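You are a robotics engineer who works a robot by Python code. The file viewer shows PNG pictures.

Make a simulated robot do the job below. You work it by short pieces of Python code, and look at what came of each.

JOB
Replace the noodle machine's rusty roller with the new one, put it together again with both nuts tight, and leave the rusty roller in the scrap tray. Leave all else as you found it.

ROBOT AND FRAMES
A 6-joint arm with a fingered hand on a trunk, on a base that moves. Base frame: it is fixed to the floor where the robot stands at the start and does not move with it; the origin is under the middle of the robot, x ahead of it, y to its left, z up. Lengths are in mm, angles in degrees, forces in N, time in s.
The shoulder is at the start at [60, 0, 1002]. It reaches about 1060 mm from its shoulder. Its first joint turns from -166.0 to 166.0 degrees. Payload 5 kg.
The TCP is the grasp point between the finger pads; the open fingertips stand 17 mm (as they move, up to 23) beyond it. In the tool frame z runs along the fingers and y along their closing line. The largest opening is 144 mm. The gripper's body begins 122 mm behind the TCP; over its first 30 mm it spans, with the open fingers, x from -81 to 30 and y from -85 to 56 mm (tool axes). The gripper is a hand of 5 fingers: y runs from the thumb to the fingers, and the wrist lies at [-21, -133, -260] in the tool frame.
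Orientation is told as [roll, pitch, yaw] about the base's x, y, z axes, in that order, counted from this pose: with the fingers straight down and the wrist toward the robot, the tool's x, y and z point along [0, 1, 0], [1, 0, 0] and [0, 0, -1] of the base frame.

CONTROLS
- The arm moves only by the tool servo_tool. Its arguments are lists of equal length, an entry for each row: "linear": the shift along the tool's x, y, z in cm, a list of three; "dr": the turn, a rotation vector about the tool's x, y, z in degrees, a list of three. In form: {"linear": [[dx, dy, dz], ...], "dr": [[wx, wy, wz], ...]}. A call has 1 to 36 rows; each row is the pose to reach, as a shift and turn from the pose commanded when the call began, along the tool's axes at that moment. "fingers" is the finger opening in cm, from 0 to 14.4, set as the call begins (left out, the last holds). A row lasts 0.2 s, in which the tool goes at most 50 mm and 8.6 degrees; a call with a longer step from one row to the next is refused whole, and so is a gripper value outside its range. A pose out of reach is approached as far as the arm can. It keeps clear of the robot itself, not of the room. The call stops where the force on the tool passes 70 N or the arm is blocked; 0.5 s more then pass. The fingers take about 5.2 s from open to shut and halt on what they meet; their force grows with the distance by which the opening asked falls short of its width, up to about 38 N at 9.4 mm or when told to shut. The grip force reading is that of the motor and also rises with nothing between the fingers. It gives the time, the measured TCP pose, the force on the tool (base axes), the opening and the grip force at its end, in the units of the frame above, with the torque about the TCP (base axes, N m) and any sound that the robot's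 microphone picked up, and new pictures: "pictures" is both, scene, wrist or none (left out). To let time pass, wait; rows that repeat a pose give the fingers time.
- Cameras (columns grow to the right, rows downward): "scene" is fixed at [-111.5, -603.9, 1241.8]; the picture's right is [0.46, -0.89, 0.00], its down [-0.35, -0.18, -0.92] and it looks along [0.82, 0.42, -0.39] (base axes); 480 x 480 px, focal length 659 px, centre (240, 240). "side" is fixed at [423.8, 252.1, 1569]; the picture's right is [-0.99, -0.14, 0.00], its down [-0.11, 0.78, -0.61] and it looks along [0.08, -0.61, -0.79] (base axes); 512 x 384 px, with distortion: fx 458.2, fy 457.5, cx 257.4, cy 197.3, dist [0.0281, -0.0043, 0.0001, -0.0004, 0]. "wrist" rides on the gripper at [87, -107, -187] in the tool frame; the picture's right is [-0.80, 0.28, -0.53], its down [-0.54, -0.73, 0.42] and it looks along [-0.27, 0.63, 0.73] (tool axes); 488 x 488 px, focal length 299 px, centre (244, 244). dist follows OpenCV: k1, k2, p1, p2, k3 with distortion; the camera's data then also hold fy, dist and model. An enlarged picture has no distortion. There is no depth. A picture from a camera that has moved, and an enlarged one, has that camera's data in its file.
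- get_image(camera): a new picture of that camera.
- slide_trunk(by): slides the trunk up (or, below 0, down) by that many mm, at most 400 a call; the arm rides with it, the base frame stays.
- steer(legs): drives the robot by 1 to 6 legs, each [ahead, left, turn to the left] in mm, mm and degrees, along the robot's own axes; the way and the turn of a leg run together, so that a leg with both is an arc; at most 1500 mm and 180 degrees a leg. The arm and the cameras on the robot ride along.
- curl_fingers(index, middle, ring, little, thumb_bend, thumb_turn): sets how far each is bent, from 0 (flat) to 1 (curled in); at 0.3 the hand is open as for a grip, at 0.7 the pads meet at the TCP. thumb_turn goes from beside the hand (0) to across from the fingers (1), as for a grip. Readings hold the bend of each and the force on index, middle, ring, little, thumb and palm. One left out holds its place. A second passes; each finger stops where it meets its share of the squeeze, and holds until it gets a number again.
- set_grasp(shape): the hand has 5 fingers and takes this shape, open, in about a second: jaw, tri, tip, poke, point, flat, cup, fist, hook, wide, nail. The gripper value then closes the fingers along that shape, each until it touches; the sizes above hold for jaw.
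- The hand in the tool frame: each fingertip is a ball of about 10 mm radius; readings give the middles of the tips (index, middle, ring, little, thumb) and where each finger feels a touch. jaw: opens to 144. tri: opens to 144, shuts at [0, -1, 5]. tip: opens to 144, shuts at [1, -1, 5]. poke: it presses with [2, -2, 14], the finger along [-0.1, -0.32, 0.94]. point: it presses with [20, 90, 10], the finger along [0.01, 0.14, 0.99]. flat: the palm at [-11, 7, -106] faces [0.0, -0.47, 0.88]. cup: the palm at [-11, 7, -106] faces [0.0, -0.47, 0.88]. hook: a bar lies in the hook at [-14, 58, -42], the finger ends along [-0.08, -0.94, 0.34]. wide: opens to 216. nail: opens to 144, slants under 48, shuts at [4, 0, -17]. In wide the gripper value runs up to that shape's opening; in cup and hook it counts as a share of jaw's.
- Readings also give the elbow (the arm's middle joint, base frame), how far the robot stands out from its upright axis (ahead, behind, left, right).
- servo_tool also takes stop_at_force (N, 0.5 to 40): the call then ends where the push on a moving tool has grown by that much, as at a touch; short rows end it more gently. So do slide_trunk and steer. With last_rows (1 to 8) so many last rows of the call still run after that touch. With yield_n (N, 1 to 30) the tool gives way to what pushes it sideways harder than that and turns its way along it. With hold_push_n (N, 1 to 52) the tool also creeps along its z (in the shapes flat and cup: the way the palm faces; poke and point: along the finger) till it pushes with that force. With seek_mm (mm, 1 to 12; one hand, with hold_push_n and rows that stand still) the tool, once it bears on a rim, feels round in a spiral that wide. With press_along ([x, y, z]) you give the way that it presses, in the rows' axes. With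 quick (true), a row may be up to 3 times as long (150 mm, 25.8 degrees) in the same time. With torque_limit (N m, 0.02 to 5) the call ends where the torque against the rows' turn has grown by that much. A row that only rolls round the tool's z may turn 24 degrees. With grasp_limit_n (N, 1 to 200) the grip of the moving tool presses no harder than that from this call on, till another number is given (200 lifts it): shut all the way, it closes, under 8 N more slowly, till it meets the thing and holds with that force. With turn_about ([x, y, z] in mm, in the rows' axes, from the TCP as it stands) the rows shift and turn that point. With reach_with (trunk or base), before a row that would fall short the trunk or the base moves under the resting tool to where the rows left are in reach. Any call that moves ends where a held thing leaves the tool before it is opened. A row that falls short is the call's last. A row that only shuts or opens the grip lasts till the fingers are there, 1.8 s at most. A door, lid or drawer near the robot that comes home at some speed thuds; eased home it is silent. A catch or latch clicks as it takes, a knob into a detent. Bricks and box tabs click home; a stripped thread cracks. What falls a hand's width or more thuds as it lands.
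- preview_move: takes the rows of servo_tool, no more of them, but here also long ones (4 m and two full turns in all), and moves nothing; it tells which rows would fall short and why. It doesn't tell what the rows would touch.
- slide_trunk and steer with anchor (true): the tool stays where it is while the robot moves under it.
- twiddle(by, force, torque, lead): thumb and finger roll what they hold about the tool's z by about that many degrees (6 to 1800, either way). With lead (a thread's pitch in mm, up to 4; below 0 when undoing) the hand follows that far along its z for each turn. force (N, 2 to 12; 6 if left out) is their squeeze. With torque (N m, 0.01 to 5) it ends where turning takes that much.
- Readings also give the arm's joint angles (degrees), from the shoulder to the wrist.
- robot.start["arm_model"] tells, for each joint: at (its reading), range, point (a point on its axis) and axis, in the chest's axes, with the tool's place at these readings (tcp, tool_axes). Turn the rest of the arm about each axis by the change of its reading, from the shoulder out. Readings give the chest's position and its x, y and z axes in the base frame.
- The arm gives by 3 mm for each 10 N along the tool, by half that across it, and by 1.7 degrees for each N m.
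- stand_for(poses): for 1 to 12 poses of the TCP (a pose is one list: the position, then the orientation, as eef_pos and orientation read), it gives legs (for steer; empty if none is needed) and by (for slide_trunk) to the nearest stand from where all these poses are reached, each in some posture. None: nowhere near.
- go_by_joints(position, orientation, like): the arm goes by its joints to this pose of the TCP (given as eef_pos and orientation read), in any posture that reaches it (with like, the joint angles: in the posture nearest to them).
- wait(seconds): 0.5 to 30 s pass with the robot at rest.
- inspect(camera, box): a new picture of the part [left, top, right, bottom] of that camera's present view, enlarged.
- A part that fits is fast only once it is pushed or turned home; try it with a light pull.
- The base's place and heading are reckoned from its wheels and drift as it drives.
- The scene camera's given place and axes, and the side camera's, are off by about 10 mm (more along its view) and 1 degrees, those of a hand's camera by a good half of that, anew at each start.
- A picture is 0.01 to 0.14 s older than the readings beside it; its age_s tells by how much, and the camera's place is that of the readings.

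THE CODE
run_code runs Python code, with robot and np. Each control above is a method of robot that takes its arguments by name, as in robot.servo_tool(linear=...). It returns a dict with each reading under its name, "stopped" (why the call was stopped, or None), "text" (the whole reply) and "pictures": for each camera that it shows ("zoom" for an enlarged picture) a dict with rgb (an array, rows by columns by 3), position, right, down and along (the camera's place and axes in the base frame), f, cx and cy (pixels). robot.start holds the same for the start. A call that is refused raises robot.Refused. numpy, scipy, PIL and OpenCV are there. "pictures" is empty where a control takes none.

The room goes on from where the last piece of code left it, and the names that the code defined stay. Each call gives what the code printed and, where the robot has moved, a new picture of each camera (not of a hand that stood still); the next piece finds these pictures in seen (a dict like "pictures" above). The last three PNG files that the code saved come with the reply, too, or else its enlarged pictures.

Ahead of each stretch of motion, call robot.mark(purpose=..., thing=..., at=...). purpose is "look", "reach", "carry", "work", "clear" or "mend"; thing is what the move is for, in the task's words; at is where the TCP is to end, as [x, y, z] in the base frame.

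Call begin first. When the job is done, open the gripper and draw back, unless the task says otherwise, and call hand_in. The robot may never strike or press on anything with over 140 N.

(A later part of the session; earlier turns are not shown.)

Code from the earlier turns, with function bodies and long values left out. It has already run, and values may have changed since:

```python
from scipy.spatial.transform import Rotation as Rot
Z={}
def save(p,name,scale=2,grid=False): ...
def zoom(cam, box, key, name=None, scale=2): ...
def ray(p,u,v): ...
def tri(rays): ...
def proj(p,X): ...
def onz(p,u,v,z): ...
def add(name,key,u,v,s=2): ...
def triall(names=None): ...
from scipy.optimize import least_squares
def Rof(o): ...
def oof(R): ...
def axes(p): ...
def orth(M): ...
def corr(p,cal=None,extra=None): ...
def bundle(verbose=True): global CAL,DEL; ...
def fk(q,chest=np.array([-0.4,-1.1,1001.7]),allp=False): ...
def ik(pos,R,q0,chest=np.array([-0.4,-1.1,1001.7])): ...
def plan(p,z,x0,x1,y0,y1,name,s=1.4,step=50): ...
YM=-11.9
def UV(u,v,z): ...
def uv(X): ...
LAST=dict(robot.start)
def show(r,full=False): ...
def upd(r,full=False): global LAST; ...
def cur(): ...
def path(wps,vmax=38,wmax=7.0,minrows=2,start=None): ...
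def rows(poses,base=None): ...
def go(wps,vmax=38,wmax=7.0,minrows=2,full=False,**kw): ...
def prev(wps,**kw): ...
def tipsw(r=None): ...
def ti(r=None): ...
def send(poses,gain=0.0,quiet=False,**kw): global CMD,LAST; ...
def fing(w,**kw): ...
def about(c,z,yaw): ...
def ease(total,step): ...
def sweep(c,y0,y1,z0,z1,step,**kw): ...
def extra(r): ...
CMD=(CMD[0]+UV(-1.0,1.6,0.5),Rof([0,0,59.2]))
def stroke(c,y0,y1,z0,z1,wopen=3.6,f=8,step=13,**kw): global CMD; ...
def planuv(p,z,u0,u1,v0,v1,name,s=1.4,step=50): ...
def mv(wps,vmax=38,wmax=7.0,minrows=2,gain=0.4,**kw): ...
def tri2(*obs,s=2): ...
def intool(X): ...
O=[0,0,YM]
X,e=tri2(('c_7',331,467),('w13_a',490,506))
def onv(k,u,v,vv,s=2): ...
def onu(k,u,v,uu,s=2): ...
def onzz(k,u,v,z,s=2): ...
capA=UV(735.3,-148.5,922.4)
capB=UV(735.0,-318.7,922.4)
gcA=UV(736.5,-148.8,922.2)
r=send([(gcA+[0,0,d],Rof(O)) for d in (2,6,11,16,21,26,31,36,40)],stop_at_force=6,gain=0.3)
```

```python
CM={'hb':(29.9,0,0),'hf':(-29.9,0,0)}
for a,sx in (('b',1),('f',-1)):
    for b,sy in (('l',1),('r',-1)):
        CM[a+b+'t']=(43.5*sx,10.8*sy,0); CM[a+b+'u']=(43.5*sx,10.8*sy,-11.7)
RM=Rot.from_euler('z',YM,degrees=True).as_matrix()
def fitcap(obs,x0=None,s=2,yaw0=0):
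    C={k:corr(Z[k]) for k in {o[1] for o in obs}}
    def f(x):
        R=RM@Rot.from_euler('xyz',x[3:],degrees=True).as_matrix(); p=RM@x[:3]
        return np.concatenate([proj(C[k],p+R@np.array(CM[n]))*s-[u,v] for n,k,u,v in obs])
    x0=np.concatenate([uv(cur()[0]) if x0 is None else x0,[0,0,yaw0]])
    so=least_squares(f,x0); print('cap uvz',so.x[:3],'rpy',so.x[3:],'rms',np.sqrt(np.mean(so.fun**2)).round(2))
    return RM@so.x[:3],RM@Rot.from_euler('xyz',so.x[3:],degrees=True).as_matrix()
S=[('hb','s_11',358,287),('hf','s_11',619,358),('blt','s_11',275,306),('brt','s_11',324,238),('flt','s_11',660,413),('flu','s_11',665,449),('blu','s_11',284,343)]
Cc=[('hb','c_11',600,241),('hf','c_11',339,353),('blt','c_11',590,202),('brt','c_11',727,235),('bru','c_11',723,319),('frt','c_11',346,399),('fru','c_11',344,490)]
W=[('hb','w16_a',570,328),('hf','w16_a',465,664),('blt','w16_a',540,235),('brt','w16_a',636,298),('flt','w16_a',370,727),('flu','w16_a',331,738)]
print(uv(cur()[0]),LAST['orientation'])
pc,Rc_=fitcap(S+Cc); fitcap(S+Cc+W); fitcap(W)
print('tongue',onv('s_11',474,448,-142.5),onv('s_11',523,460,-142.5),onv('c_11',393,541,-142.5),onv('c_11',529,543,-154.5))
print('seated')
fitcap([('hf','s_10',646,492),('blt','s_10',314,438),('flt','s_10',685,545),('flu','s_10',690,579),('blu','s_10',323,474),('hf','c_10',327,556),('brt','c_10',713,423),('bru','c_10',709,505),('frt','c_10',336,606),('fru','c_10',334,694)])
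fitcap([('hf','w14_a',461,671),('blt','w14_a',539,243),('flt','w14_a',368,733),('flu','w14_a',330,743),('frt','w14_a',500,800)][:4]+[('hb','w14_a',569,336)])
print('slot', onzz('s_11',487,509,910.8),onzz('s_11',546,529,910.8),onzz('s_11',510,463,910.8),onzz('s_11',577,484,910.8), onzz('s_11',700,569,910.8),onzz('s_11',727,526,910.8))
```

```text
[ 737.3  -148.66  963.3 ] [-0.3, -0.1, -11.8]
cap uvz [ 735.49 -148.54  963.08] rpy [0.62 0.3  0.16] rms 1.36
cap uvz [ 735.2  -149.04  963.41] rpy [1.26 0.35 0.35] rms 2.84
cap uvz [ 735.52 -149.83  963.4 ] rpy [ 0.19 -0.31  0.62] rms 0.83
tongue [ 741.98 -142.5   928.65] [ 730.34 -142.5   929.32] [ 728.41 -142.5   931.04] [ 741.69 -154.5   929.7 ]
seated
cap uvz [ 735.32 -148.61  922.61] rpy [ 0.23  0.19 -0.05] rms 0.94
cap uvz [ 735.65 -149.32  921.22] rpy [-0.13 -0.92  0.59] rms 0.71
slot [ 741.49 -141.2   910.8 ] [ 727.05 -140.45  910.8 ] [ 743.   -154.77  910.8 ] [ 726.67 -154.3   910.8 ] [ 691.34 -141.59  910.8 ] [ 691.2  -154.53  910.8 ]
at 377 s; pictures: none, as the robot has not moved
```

```python
def chest(): return np.array(LAST['chest position'])
def ikpath(wps,start=None,q=None,every=2,**kw):
    q=np.array(LAST['joint angles']) if q is None else q
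    ps_=path(wps,start=start or CMD,**kw); mx=0
    for i,(p,R) in enumerate(ps_):
        q2,e=ik(p,R,q,chest()); mx=max(mx,np.abs(q2-q).max()); q=q2
        if i%every==0 or i==len(ps_)-1: print(i,uv(p).round(),oof(R).round(),q.round(),round(e,1))
    print('max joint step',round(mx,1)); return q
def prev(wps,**kw):
    r=robot.preview_move(**rows(path(wps,start=CMD,**kw),CMD)); print(r['text'])
wA=[(UV(690,-100,972),O),(UV(540,70,920),O),(UV(467,143,850),O),(UV(465,145,805),O)]
ikpath(wA); prev(wA)
q,_=ik(capB+[0,0,40],Rof(O),LAST['joint angles'])
O2=[0,0,YM-90]
wB=[(UV(705,-230,980),[0,0,-25]),(UV(600,-130,960),[0,0,-60]),(UV(480,-170,900),[0,0,-95]),(UV(455,-250,840),O2),(UV(455,-255,805),O2)]
ikpath(wB,start=(capB+[0,0,40],Rof(O)),q=q)
print('postR',uv(tri2(('s_all',2*296,2*76),('c_1b',161,137))[0]))
```

```text
0 [ 728. -140.  965.] [ -0.  -0. -12.] [ 30.  21.   0.  88.   7.  43. -40.] 0.0
2 [687. -97. 972.] [  0.   0. -12.] [ 27.  12.   0.  98.   6.  40. -35.] 0.0
4 [639. -43. 964.] [  0.   0. -12.] [ 22.   4.   0. 110.   3.  35. -27.] 0.0
6 [592.  12. 947.] [  0.   0. -12.] [ 15.  -4.   0. 121.  -3.  30. -14.] 0.0
8 [547.  63. 924.] [  0.   0. -12.] [  7.  -9.   0. 130. -14.  26.   4.] 0.0
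10 [496. 115. 892.] [  0.   0. -12.] [ -3. -14.   0. 139. -32.  24.  30.] 0.0
12 [466. 144. 843.] [  0.   0. -12.] [-10. -11.   0. 145. -54.  20.  61.] 0.0
14 [465. 145. 805.] [  0.   0. -12.] [-10.  -6.   0. 146. -77.  16.  86.] 0.0
max joint step 15.8
every row is in reach
fingertips at the last pose, as now bent (base frame): [[535.0, 37.0, 799.0], [481.0, 36.0, 888.0], [472.0, 13.0, 898.0], [467.0, -2.0, 905.0], [433.0, 58.0, 801.0]]
0 [ 732. -306.  966.] [  0.   0. -14.] [ 44.  33.   0.  70.  10.  55. -57.] 0.0
2 [ 713. -248.  979.] [  0.   0. -22.] [ 38.  23.   0.  83.   4.  46. -38.] 0.0
4 [ 683. -193.  978.] [  0.   0. -34.] [ 31.  14.   0.  96. -13.  39.  -6.] 0.0
6 [ 640. -145.  970.] [  0.   0. -47.] [ 24.   6.   0. 107. -35.  41.  29.] 0.0
8 [ 598. -130.  959.] [  0.   0. -61.] [ 19.   2.   0. 113. -49.  49.  51.] 0.0
10 [ 552. -142.  942.] [  0.   0. -74.] [ 18.  -1.   0. 119. -57.  56.  66.] 0.0
12 [ 503. -160.  917.] [  0.   0. -87.] [ 19.  -3.   0. 124. -61.  61.  78.] 0.0
14 [ 468. -189.  886.] [  0.   0. -97.] [ 23.  -2.   0. 128. -63.  62.  87.] 0.0
16 [ 455. -250.  841.] [   0.    0. -102.] [ 31.   5.   0. 128. -66.  54.  93.] 0.0
18 [ 455. -255.  805.] [   0.    0. -102.] [ 32.   9.   0. 129. -69.  50. 100.] 0.0
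max joint step 18.2
postR [ 541.02 -376.57 1020.16]
at 377 s; pictures: scene, wrist, side
```

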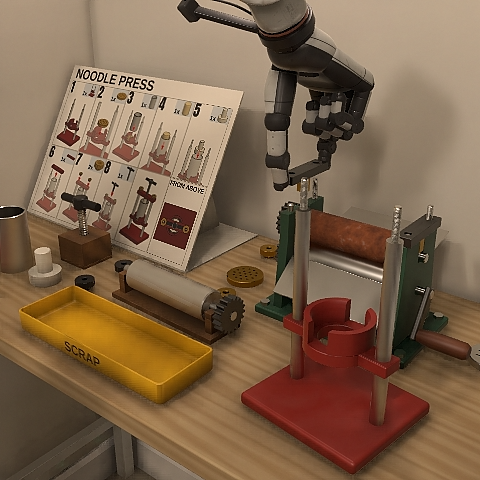

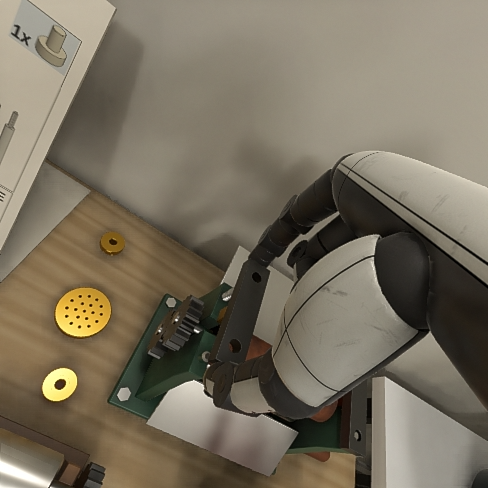

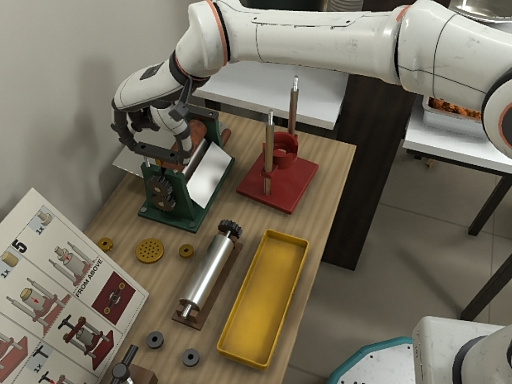

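```python
OA=[0,0,-25]
sA=UV(716,-8,794)
robot.mark(purpose='carry',thing='left bearing cap',at=[float(x) for x in sA])
mv([(UV(725,-90,970),[0,0,-16]),(UV(716,-16,935),[0,0,-24]),(UV(716,-8,870),OA),(UV(716,-8,806),OA)],vmax=30,gain=0.7)
r=send([(UV(716,-8,z),Rof(OA)) for z in (803,800,798,796.5,795.5,794.5,793.5,792.5,791.5,790.5,789.5)],stop_at_force=1.5); ti(); print(extra(r))
zoom('side',[100,225,200,300],'s_12','a.png')
zoom('scene',[165,215,265,315],'c_12','b.png')
zoom('wrist',[150,210,330,410],'w17_a','c.png')
```

```text
t 380.0 uv [716.29  -7.25 805.3 ] ori [0.0, 0.1, -24.8] err [ 0.29  0.75 -0.7 ] F [0.2, -1.2, -2.1] M [-0.03, -0.02, 0.04] w 82.5 ff [9.1, 0.1, 0.0, 0.0, 9.1, 0.1]  
t 382.6 uv [715.23  -7.07 793.1 ] ori [0.0, 0.1, -25.2] err [0. 0. 0.] F [0.1, 0.2, 1.3] M [0.02, -0.01, -0.01] w 82.8 ff [9.4, 0.0, 0.1, 0.1, 9.5, 0.1] stopped in row 11: the force on the tool changed by as much as was asked; the commanded pose now lies on the row's line, as far along as the tool got 
tips tool [-0.3, 48.6, 5.7] [-0.1, -55.0, 3.3] uv [762.45 -18.54 787.32] [661.68   5.49 789.9 ]
{'touch': [[0.3, 42.3, 6.1], None, None, None, [-0.7, -46.2, 4.3]], "joints allow a turn about the tool's z of": [130.0, 0.0], 'stopped in row 11': "the force on the tool changed by as much as was asked; the commanded pose now lies on the row's line, as far along as the tool got"}
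at 383 s; pictures: scene, wrist, side, a.png, b.png, c.png
```

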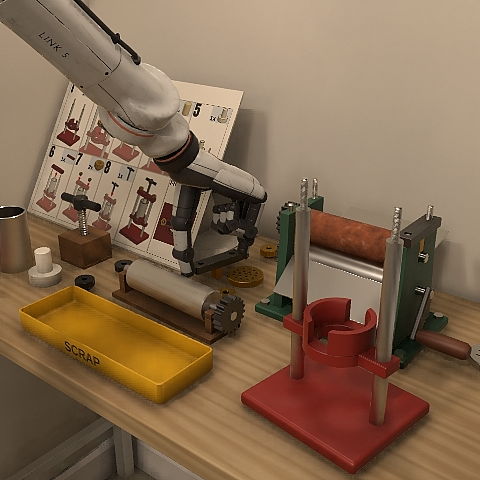

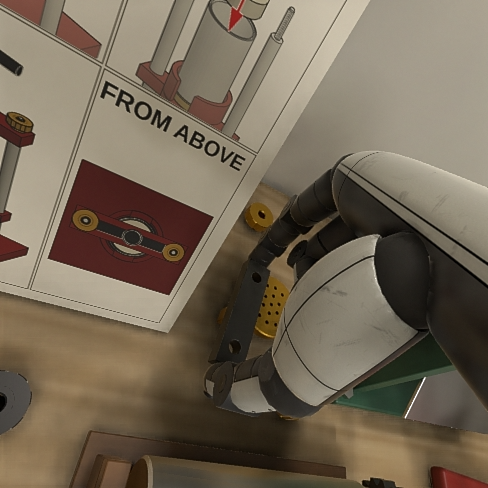

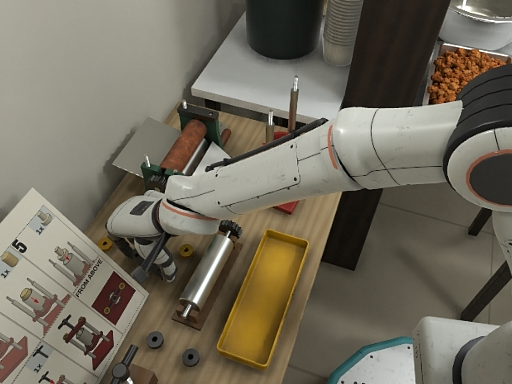

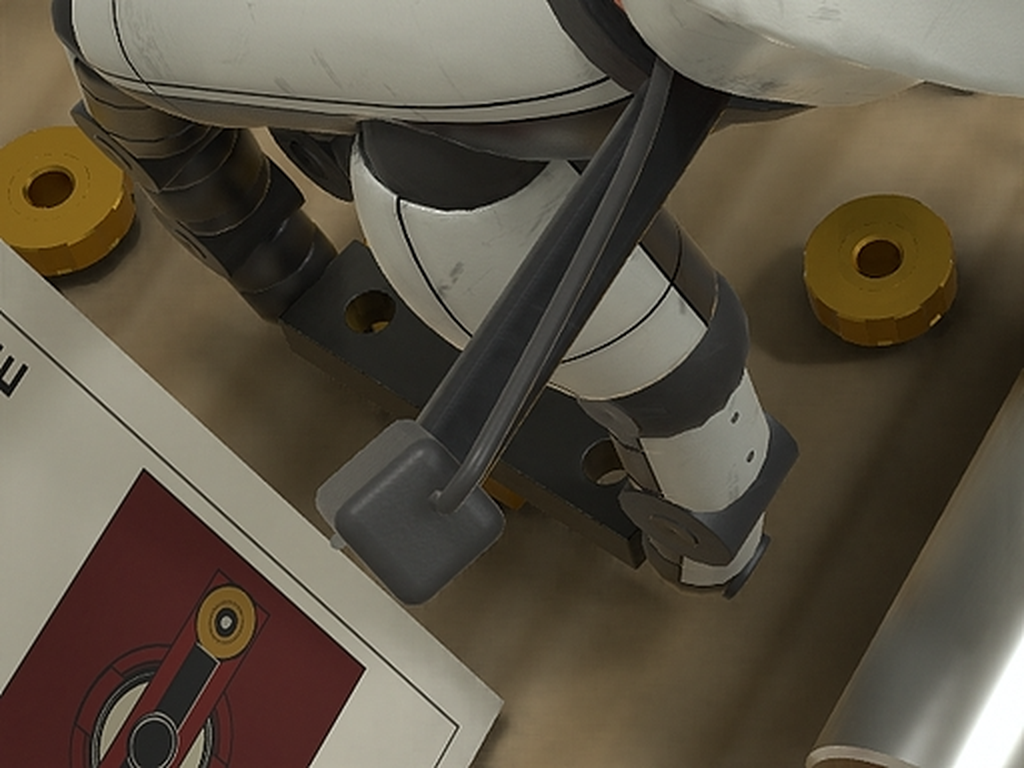

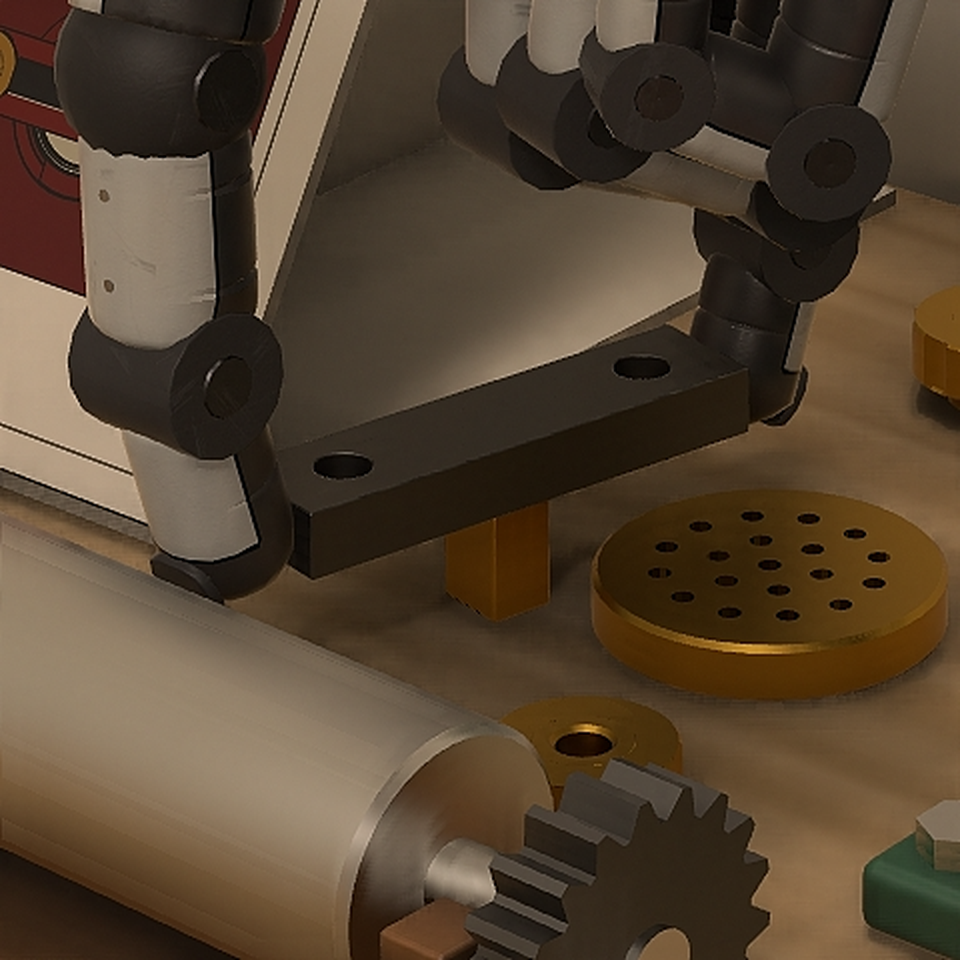

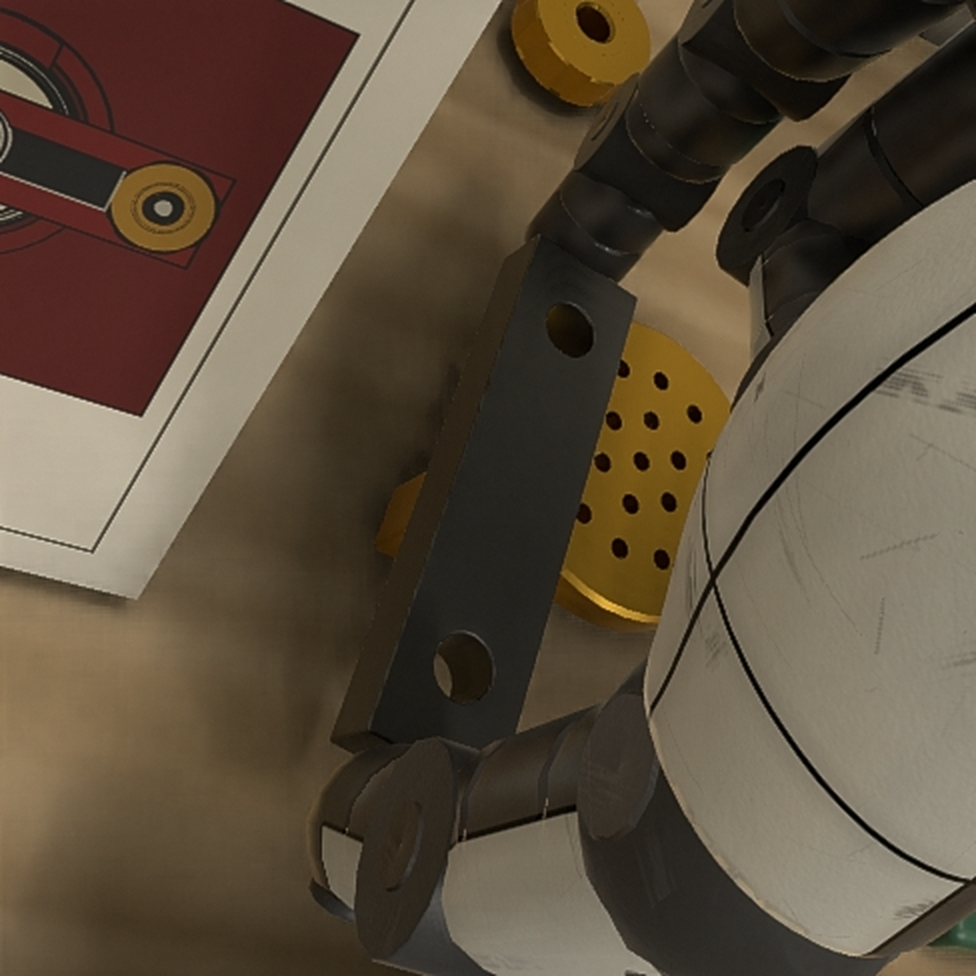

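```python
CAPA_POSE=cur()
robot.mark(purpose='clear',thing='left bearing cap',at=[float(x) for x in UV(716,-10,880)])
fing(10.2); ti()
zoom('scene',[165,215,265,315],'c_12','b.png')
zoom('wrist',[150,210,330,410],'w18_a','c.png')
```

```text
t 384.1 uv [715.05  -7.21 792.9 ] ori [0.0, 0.1, -25.2] err [-0.18 -0.14 -0.2 ] F [-0.2, -0.3, 0.6] M [0.0, -0.02, 0.0] w 103.9 ff [0.0, 0.1, 0.0, 0.0, 0.0, 0.0]  
tips tool [0.0, 60.7, 6.5] [-0.2, -62.5, 3.7] uv [774.11 -21.17 786.29] [654.18   6.98 789.31]
at 384 s; pictures: scene, wrist, side, b.png, c.png
```

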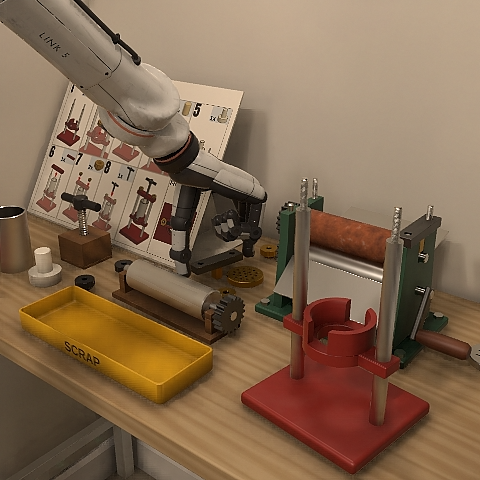

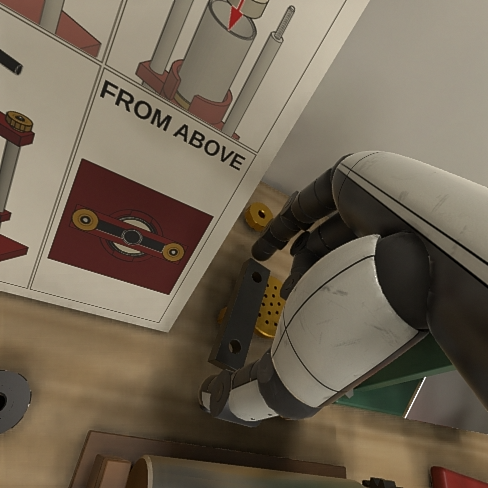

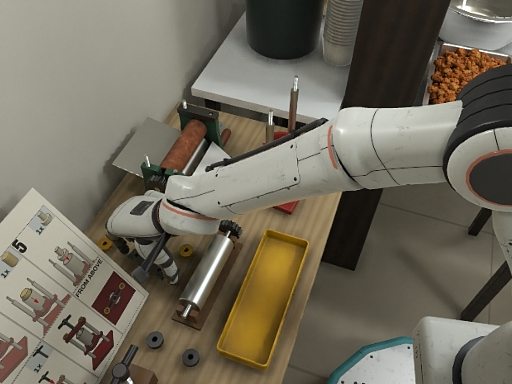

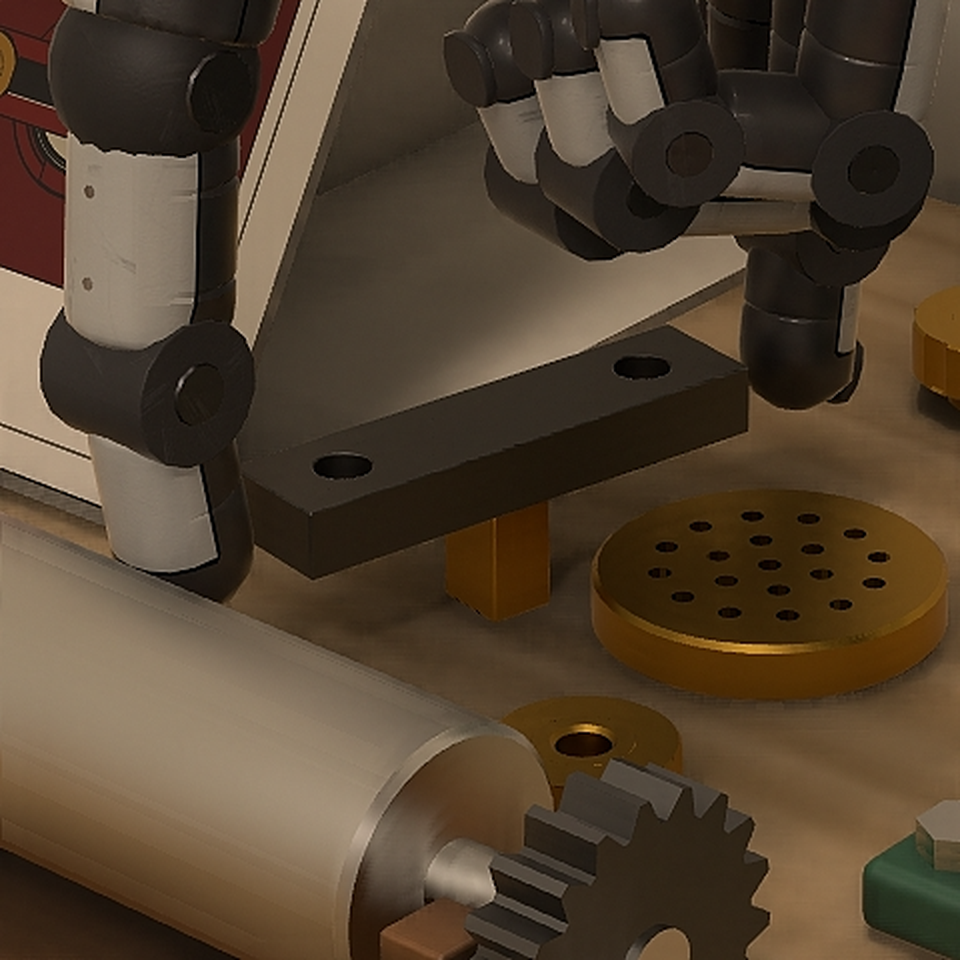

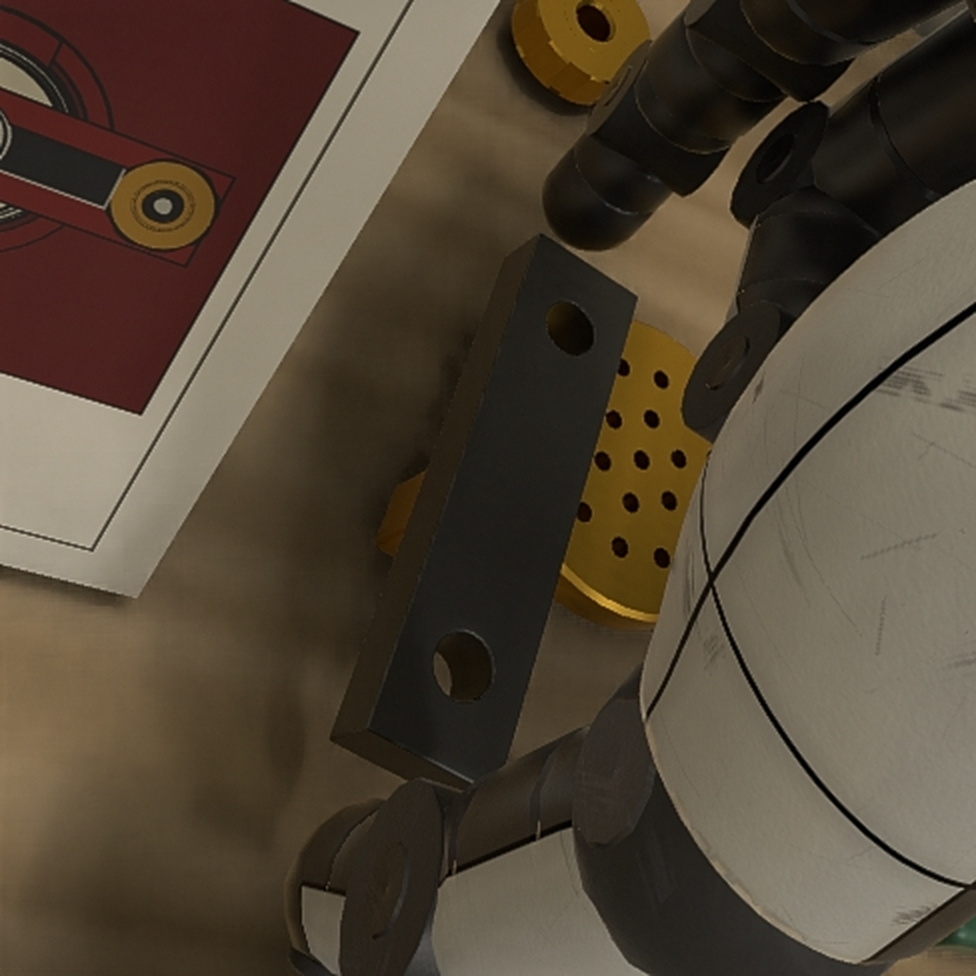

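```python
gcB=UV(736.3,-318.8,922.2)
robot.mark(purpose='reach',thing='right bearing cap',at=[float(x) for x in gcB])
mv([(UV(715.2,-7.5,860),OA),(UV(720,-40,960),[0,0,-22]),(UV(733,-190,992),[0,0,-15]),(gcB+UV(0,6,55),O),(gcB+[0,0,24],O)],vmax=36,gain=0.6)
mv([(gcB,O)],vmax=12,gain=0.5); ti()
r=send([(gcB,Rof(O))]*7,fingers=0,grasp_limit_n=10,gain=0.4); ti(); print(extra(r))
assert 78<r['width']<92
GB0=cur()
zoom('wrist',[150,210,330,410],'w19_a')
robot.mark(purpose='carry',thing='right bearing cap',at=[float(x) for x in UV(455,-255,794)])
r=send([(gcB+[0,0,d],Rof(O)) for d in (2,6,11,16,21,26,31,36,40)],stop_at_force=6,gain=0.3); ti(); print(extra(r))
zoom('side',[145,65,245,140],'s_13','a.png')
zoom('scene',[370,160,470,260],'c_13','b.png')
zoom('wrist',[150,210,330,410],'w20_a','c.png')
```

```text
t 388.5 uv [ 736.85 -318.71  947.  ] ori [-0.3, 0.0, -12.0] err [0.55 0.09 0.8 ] F [-0.1, -0.4, 0.2] M [-0.02, 0.01, 0.01] w 103.8 ff [0.1, 0.0, 0.0, 0.0, 0.0, 0.0]  
t 390.7 uv [ 735.9  -319.52  922.1 ] ori [0.0, -0.2, -12.0] err [-0.4  -0.72 -0.1 ] F [0.6, -0.6, 0.4] M [0.0, -0.02, 0.04] w 103.8 ff [0.0, 0.1, 0.0, 0.1, 0.1, 0.0]  
tips tool [0.0, 60.7, 6.5] [-0.2, -62.5, 3.7] uv [ 796.62 -319.63  915.81] [ 673.41 -319.61  918.18]
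t 392.5 uv [ 735.9  -319.52  921.6 ] ori [0.0, -0.2, -12.0] err [-0.4  -0.72 -0.6 ] F [0.4, -0.1, 0.1] M [-0.02, -0.01, -0.03] w 81.8 ff [9.5, 0.0, 0.0, 0.1, 9.5, 0.1]  
tips tool [0.6, 49.1, 5.8] [0.3, -54.7, 3.7] uv [ 785.02 -319.01  915.97] [ 681.22 -319.13  917.71]
{'touch': [[-0.4, 43.9, 6.6], None, None, None, [0.5, -45.4, 4.2]], "joints allow a turn about the tool's z of": [110.0, -40.0]}
t 394.9 uv [ 736.44 -318.18  962.9 ] ori [0.0, -0.2, -12.0] err [0.14 0.62 0.7 ] F [0.5, 0.0, -2.3] M [0.01, 0.02, -0.03] w 81.8 ff [9.4, 0.1, 0.1, 0.1, 9.5, 0.0]  
tips tool [0.6, 49.1, 5.8] [0.3, -54.7, 3.7] uv [ 785.56 -317.67  957.27] [ 681.75 -317.79  959.01]
{'touch': [[0.1, 42.5, 5.8], None, None, None, [0.3, -44.9, 4.8]], "joints allow a turn about the tool's z of": [110.0, -40.0]}
at 395 s; pictures: scene, wrist, side, a.png, b.png, c.png
```

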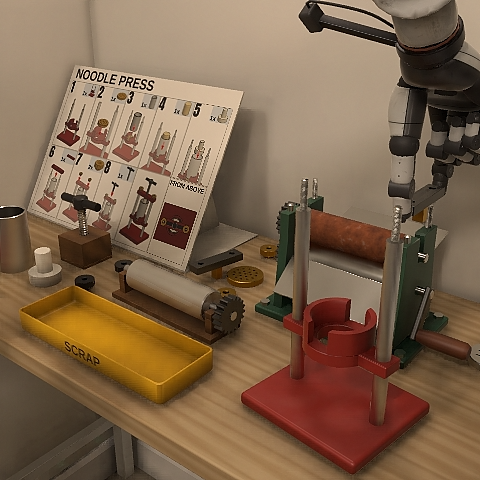

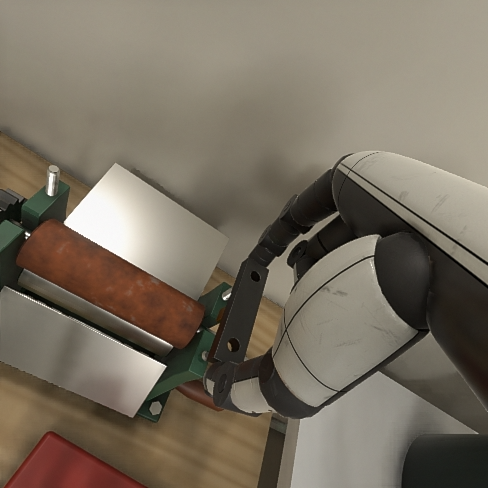

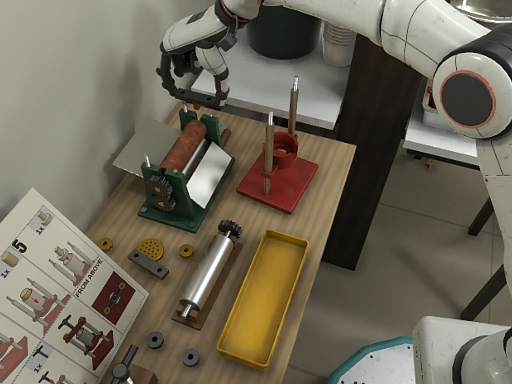

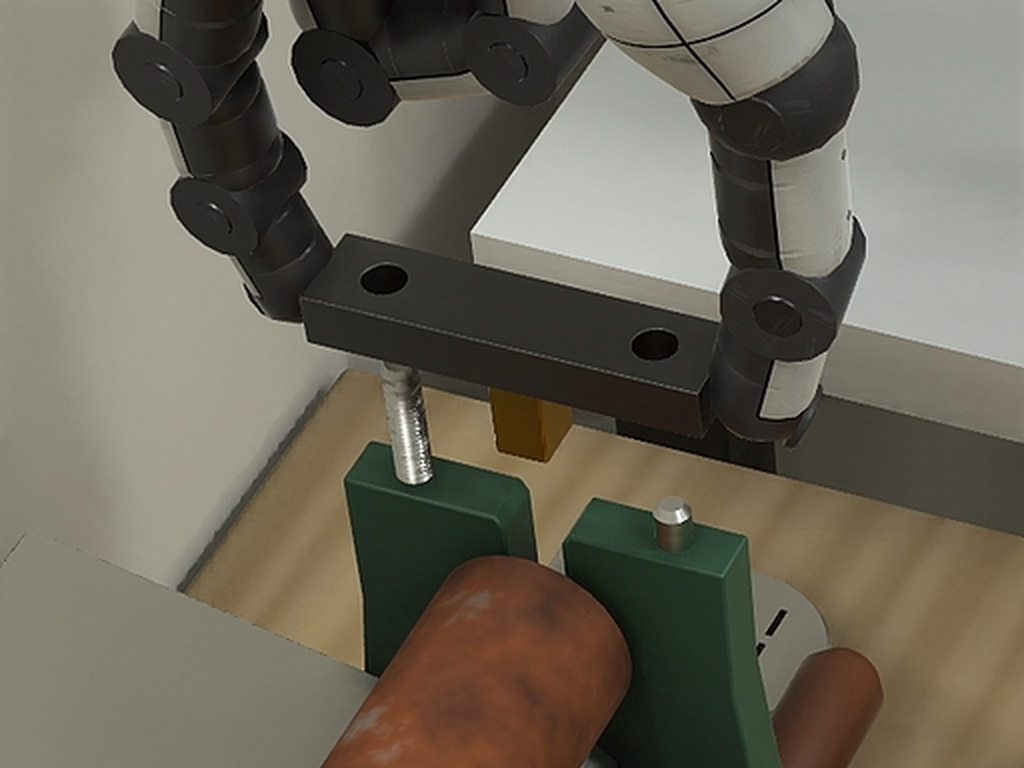

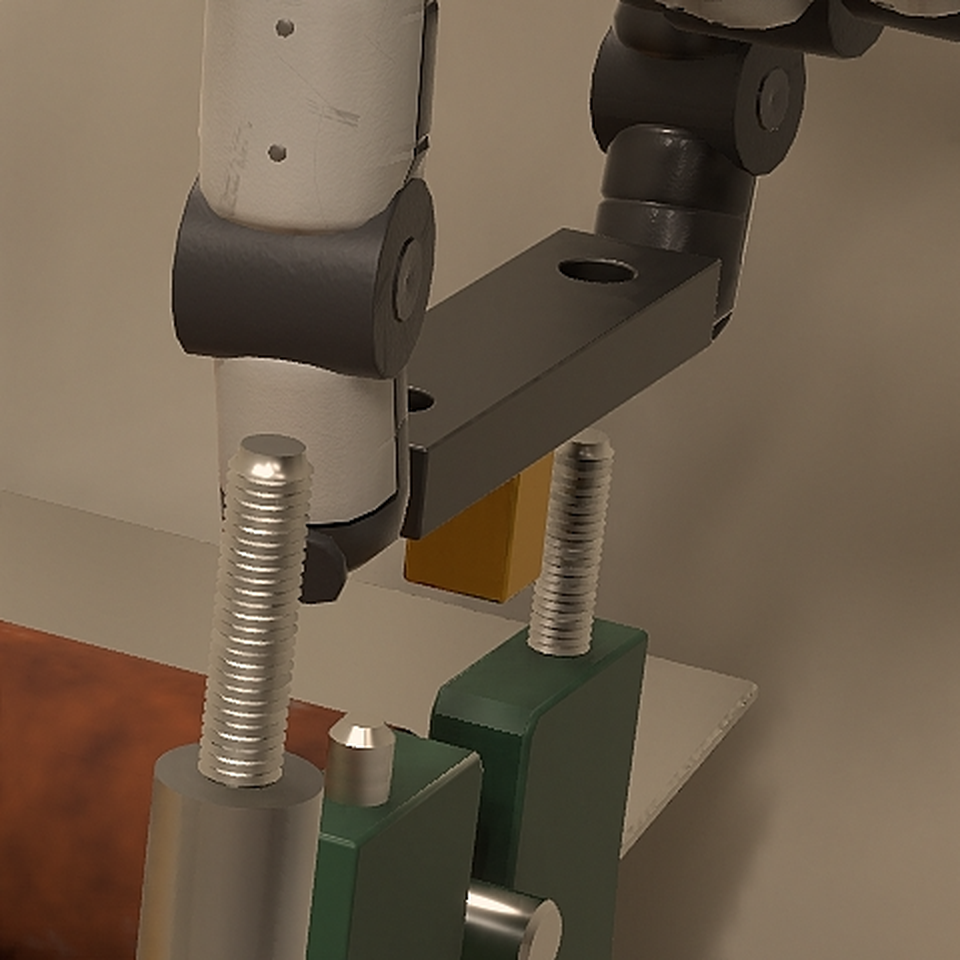

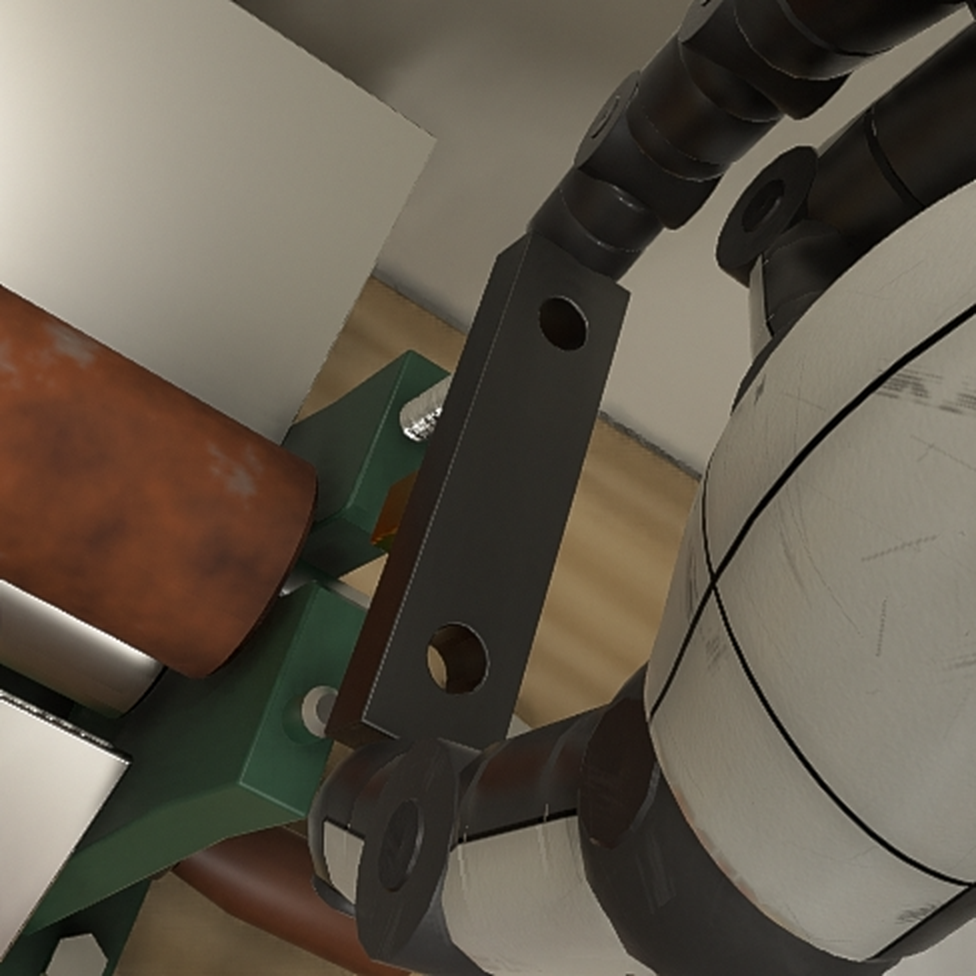

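```python
fitcap([('hb','s_13',383,278),('hf','s_13',655,344),('blt','s_13',299,296),('brt','s_13',346,234),('flt','s_13',699,395),('flu','s_13',702,438),('blu','s_13',307,340),('hb','c_13',598,270),('blt','c_13',564,228),('brt','c_13',721,260),('bru','c_13',712,340),('frt','c_13',427,449),('fru','c_13',420,540)])
OB=[0,0,-28]
sB=UV(472,153,794)
wB=[(UV(728,-290,982),O),(UV(670,-120,990),[0,0,-16]),(UV(540,70,930),[0,0,-24]),(UV(474,150,855),OB),(UV(472,153,805),OB)]
q=ikpath(wB,every=3,vmax=36)
assert q[3]<145
robot.mark(purpose='carry',thing='right bearing cap',at=[float(x) for x in sB])
mv(wB,vmax=36,gain=0.7)
r=send([(UV(472,153,z),Rof(OB)) for z in (802,799,797,795.5,794.5,793.5,792.5,791.5,790.5,789.5,788.5)],stop_at_force=1.5); ti(); print(extra(r))
zoom('scene',[0,240,100,340],'c_14','b.png')
zoom('wrist',[150,210,330,410],'w21_a','c.png')
```

```text
cap uvz [ 735.13 -317.2   962.97] rpy [-0.92  0.05  0.24] rms 1.43
0 [ 734. -309.  970.] [ -0.  -0. -12.] [ 44.  34.   0.  68.  10.  57. -59.] 0.0
3 [ 708. -226.  987.] [  0.   0. -13.] [ 38.  22.   0.  83.   9.  50. -50.] 0.0
6 [ 672. -124.  990.] [  0.   0. -16.] [ 29.  10.   0.  99.   3.  42. -33.] 0.0
9 [621. -34. 976.] [  0.   0. -19.] [ 19.  -1.   0. 113. -10.  35.  -8.] 0.0
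12 [558.  47. 942.] [  0.   0. -23.] [  6.  -9.   0. 127. -30.  33.  25.] 0.0
15 [494. 126. 893.] [  0.   0. -26.] [-11. -12.   0. 137. -53.  37.  61.] 0.0
18 [472. 153. 818.] [  0.   0. -28.] [-18.  -3.   0. 142. -72.  33.  91.] 0.0
19 [472. 153. 805.] [  0.   0. -28.] [-18.  -2.   0. 142. -75.  32.  96.] 0.0
max joint step 12.4
t 400.0 uv [470.5 152.8 805.8] ori [0.1, 0.2, -27.9] err [-1.5 -0.2  0.8] F [-0.3, -0.2, -2.4] M [0.02, 0.05, -0.02] w 81.1 ff [9.4, 0.0, 0.0, 0.0, 9.4, 0.0]  
t 402.4 uv [473.25 152.36 793.  ] ori [-0.2, -0.2, -27.9] err [0. 0. 0.] F [0.8, -0.8, -2.3] M [-0.05, 0.01, 0.0] w 81.6 ff [9.4, 0.0, 0.0, 0.0, 9.4, 0.0] stopped in row 9: the force on the tool changed by as much as was asked; the commanded pose now lies on the row's line, as far along as the tool got 
tips tool [0.6, 49.1, 5.8] [0.3, -54.9, 3.9] uv [520.63 139.38 787.37] [420.57 167.77 788.91]
{'touch': [[-0.1, 42.5, 5.7], None, None, None, [-0.3, -44.3, 3.9]], "joints allow a turn about the tool's z of": [180.0, -250.0], 'stopped in row 9': "the force on the tool changed by as much as was asked; the commanded pose now lies on the row's line, as far along as the tool got"}
at 402 s; pictures: scene, wrist, side, b.png, c.png
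```

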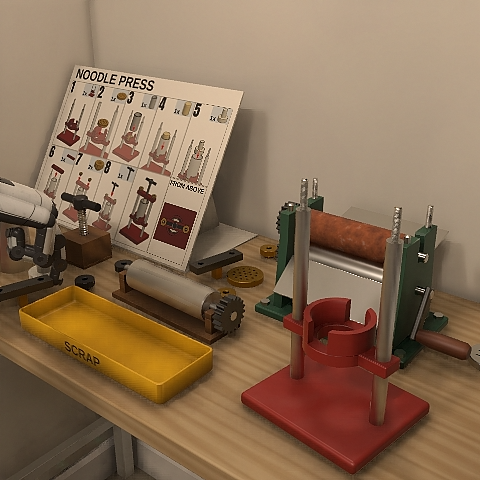

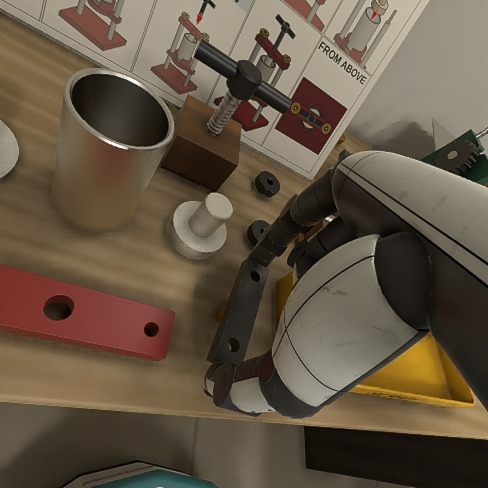

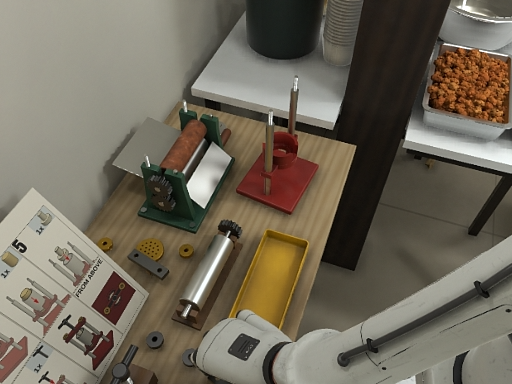

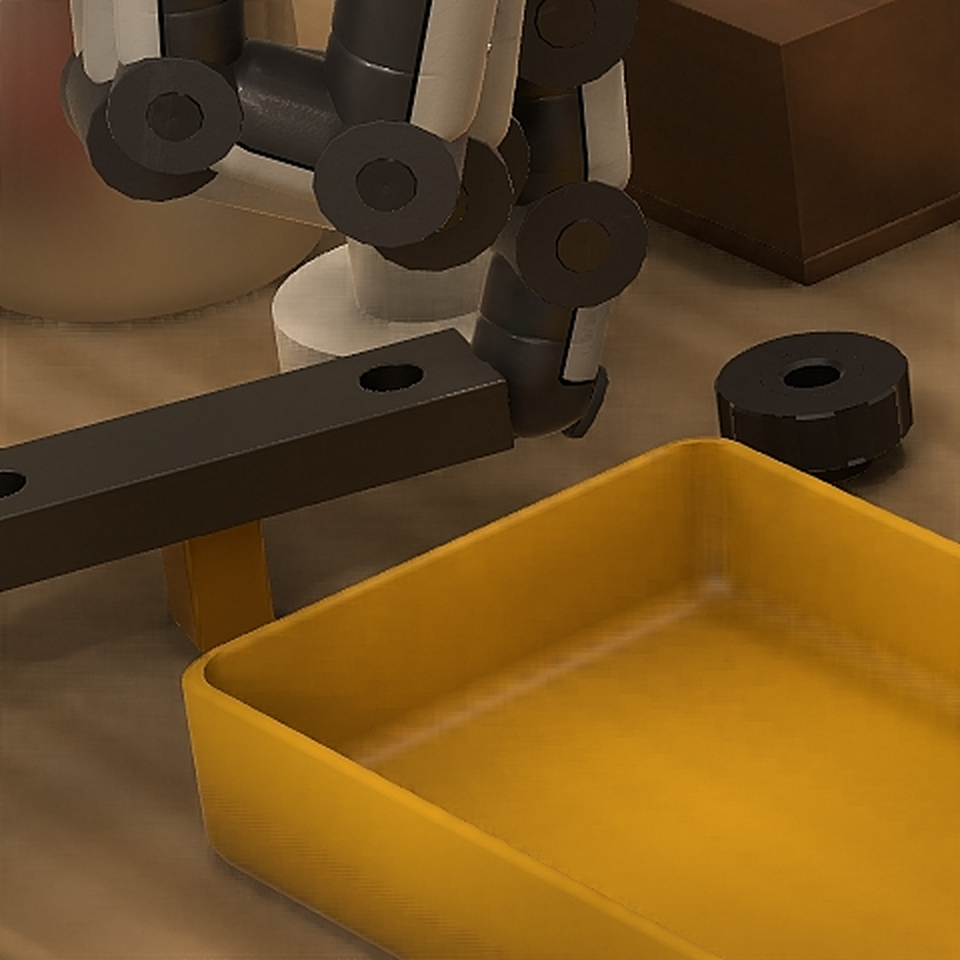

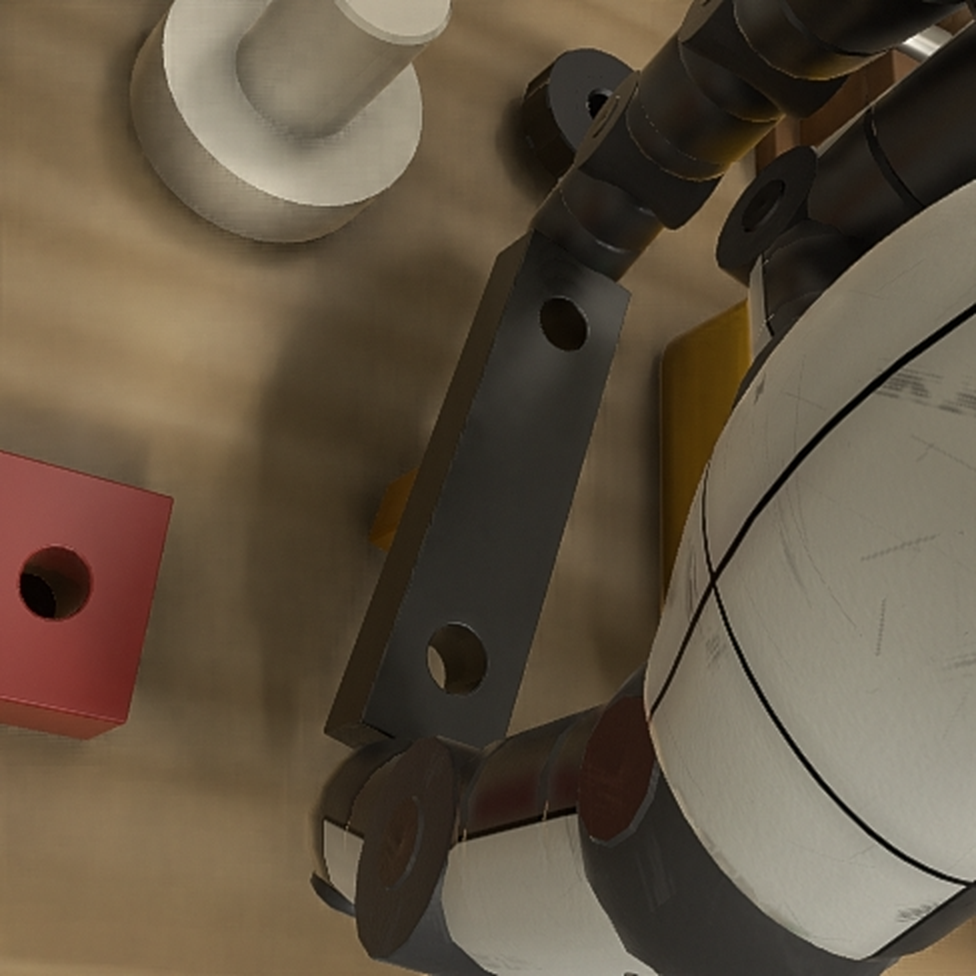

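```python
r=send([(CMD[0]+[0,0,-1.0],CMD[1])])
CAPB_POSE=cur()
if r['wrist_force'][2]>-1.0:
    robot.mark(purpose='clear',thing='right bearing cap',at=[float(x) for x in UV(473,152,860)])
    fing(10.2); ti()
zoom('scene',[0,240,100,340],'c_14','b.png')
zoom('wrist',[150,210,330,410],'w22_a','c.png')
zoom('side',[120,90,250,220],'s_14','a.png')
```

```text
t 402.6 uv [473.25 152.36 792.9 ] ori [-0.2, -0.2, -27.9] err [0.  0.  0.9] F [0.7, -0.2, -2.1] M [-0.03, -0.02, 0.02] w 81.5 ff [9.3, 0.0, 0.1, 0.1, 9.3, 0.0]
at 403 s; pictures: scene, wrist, side, b.png, c.png, a.png
```

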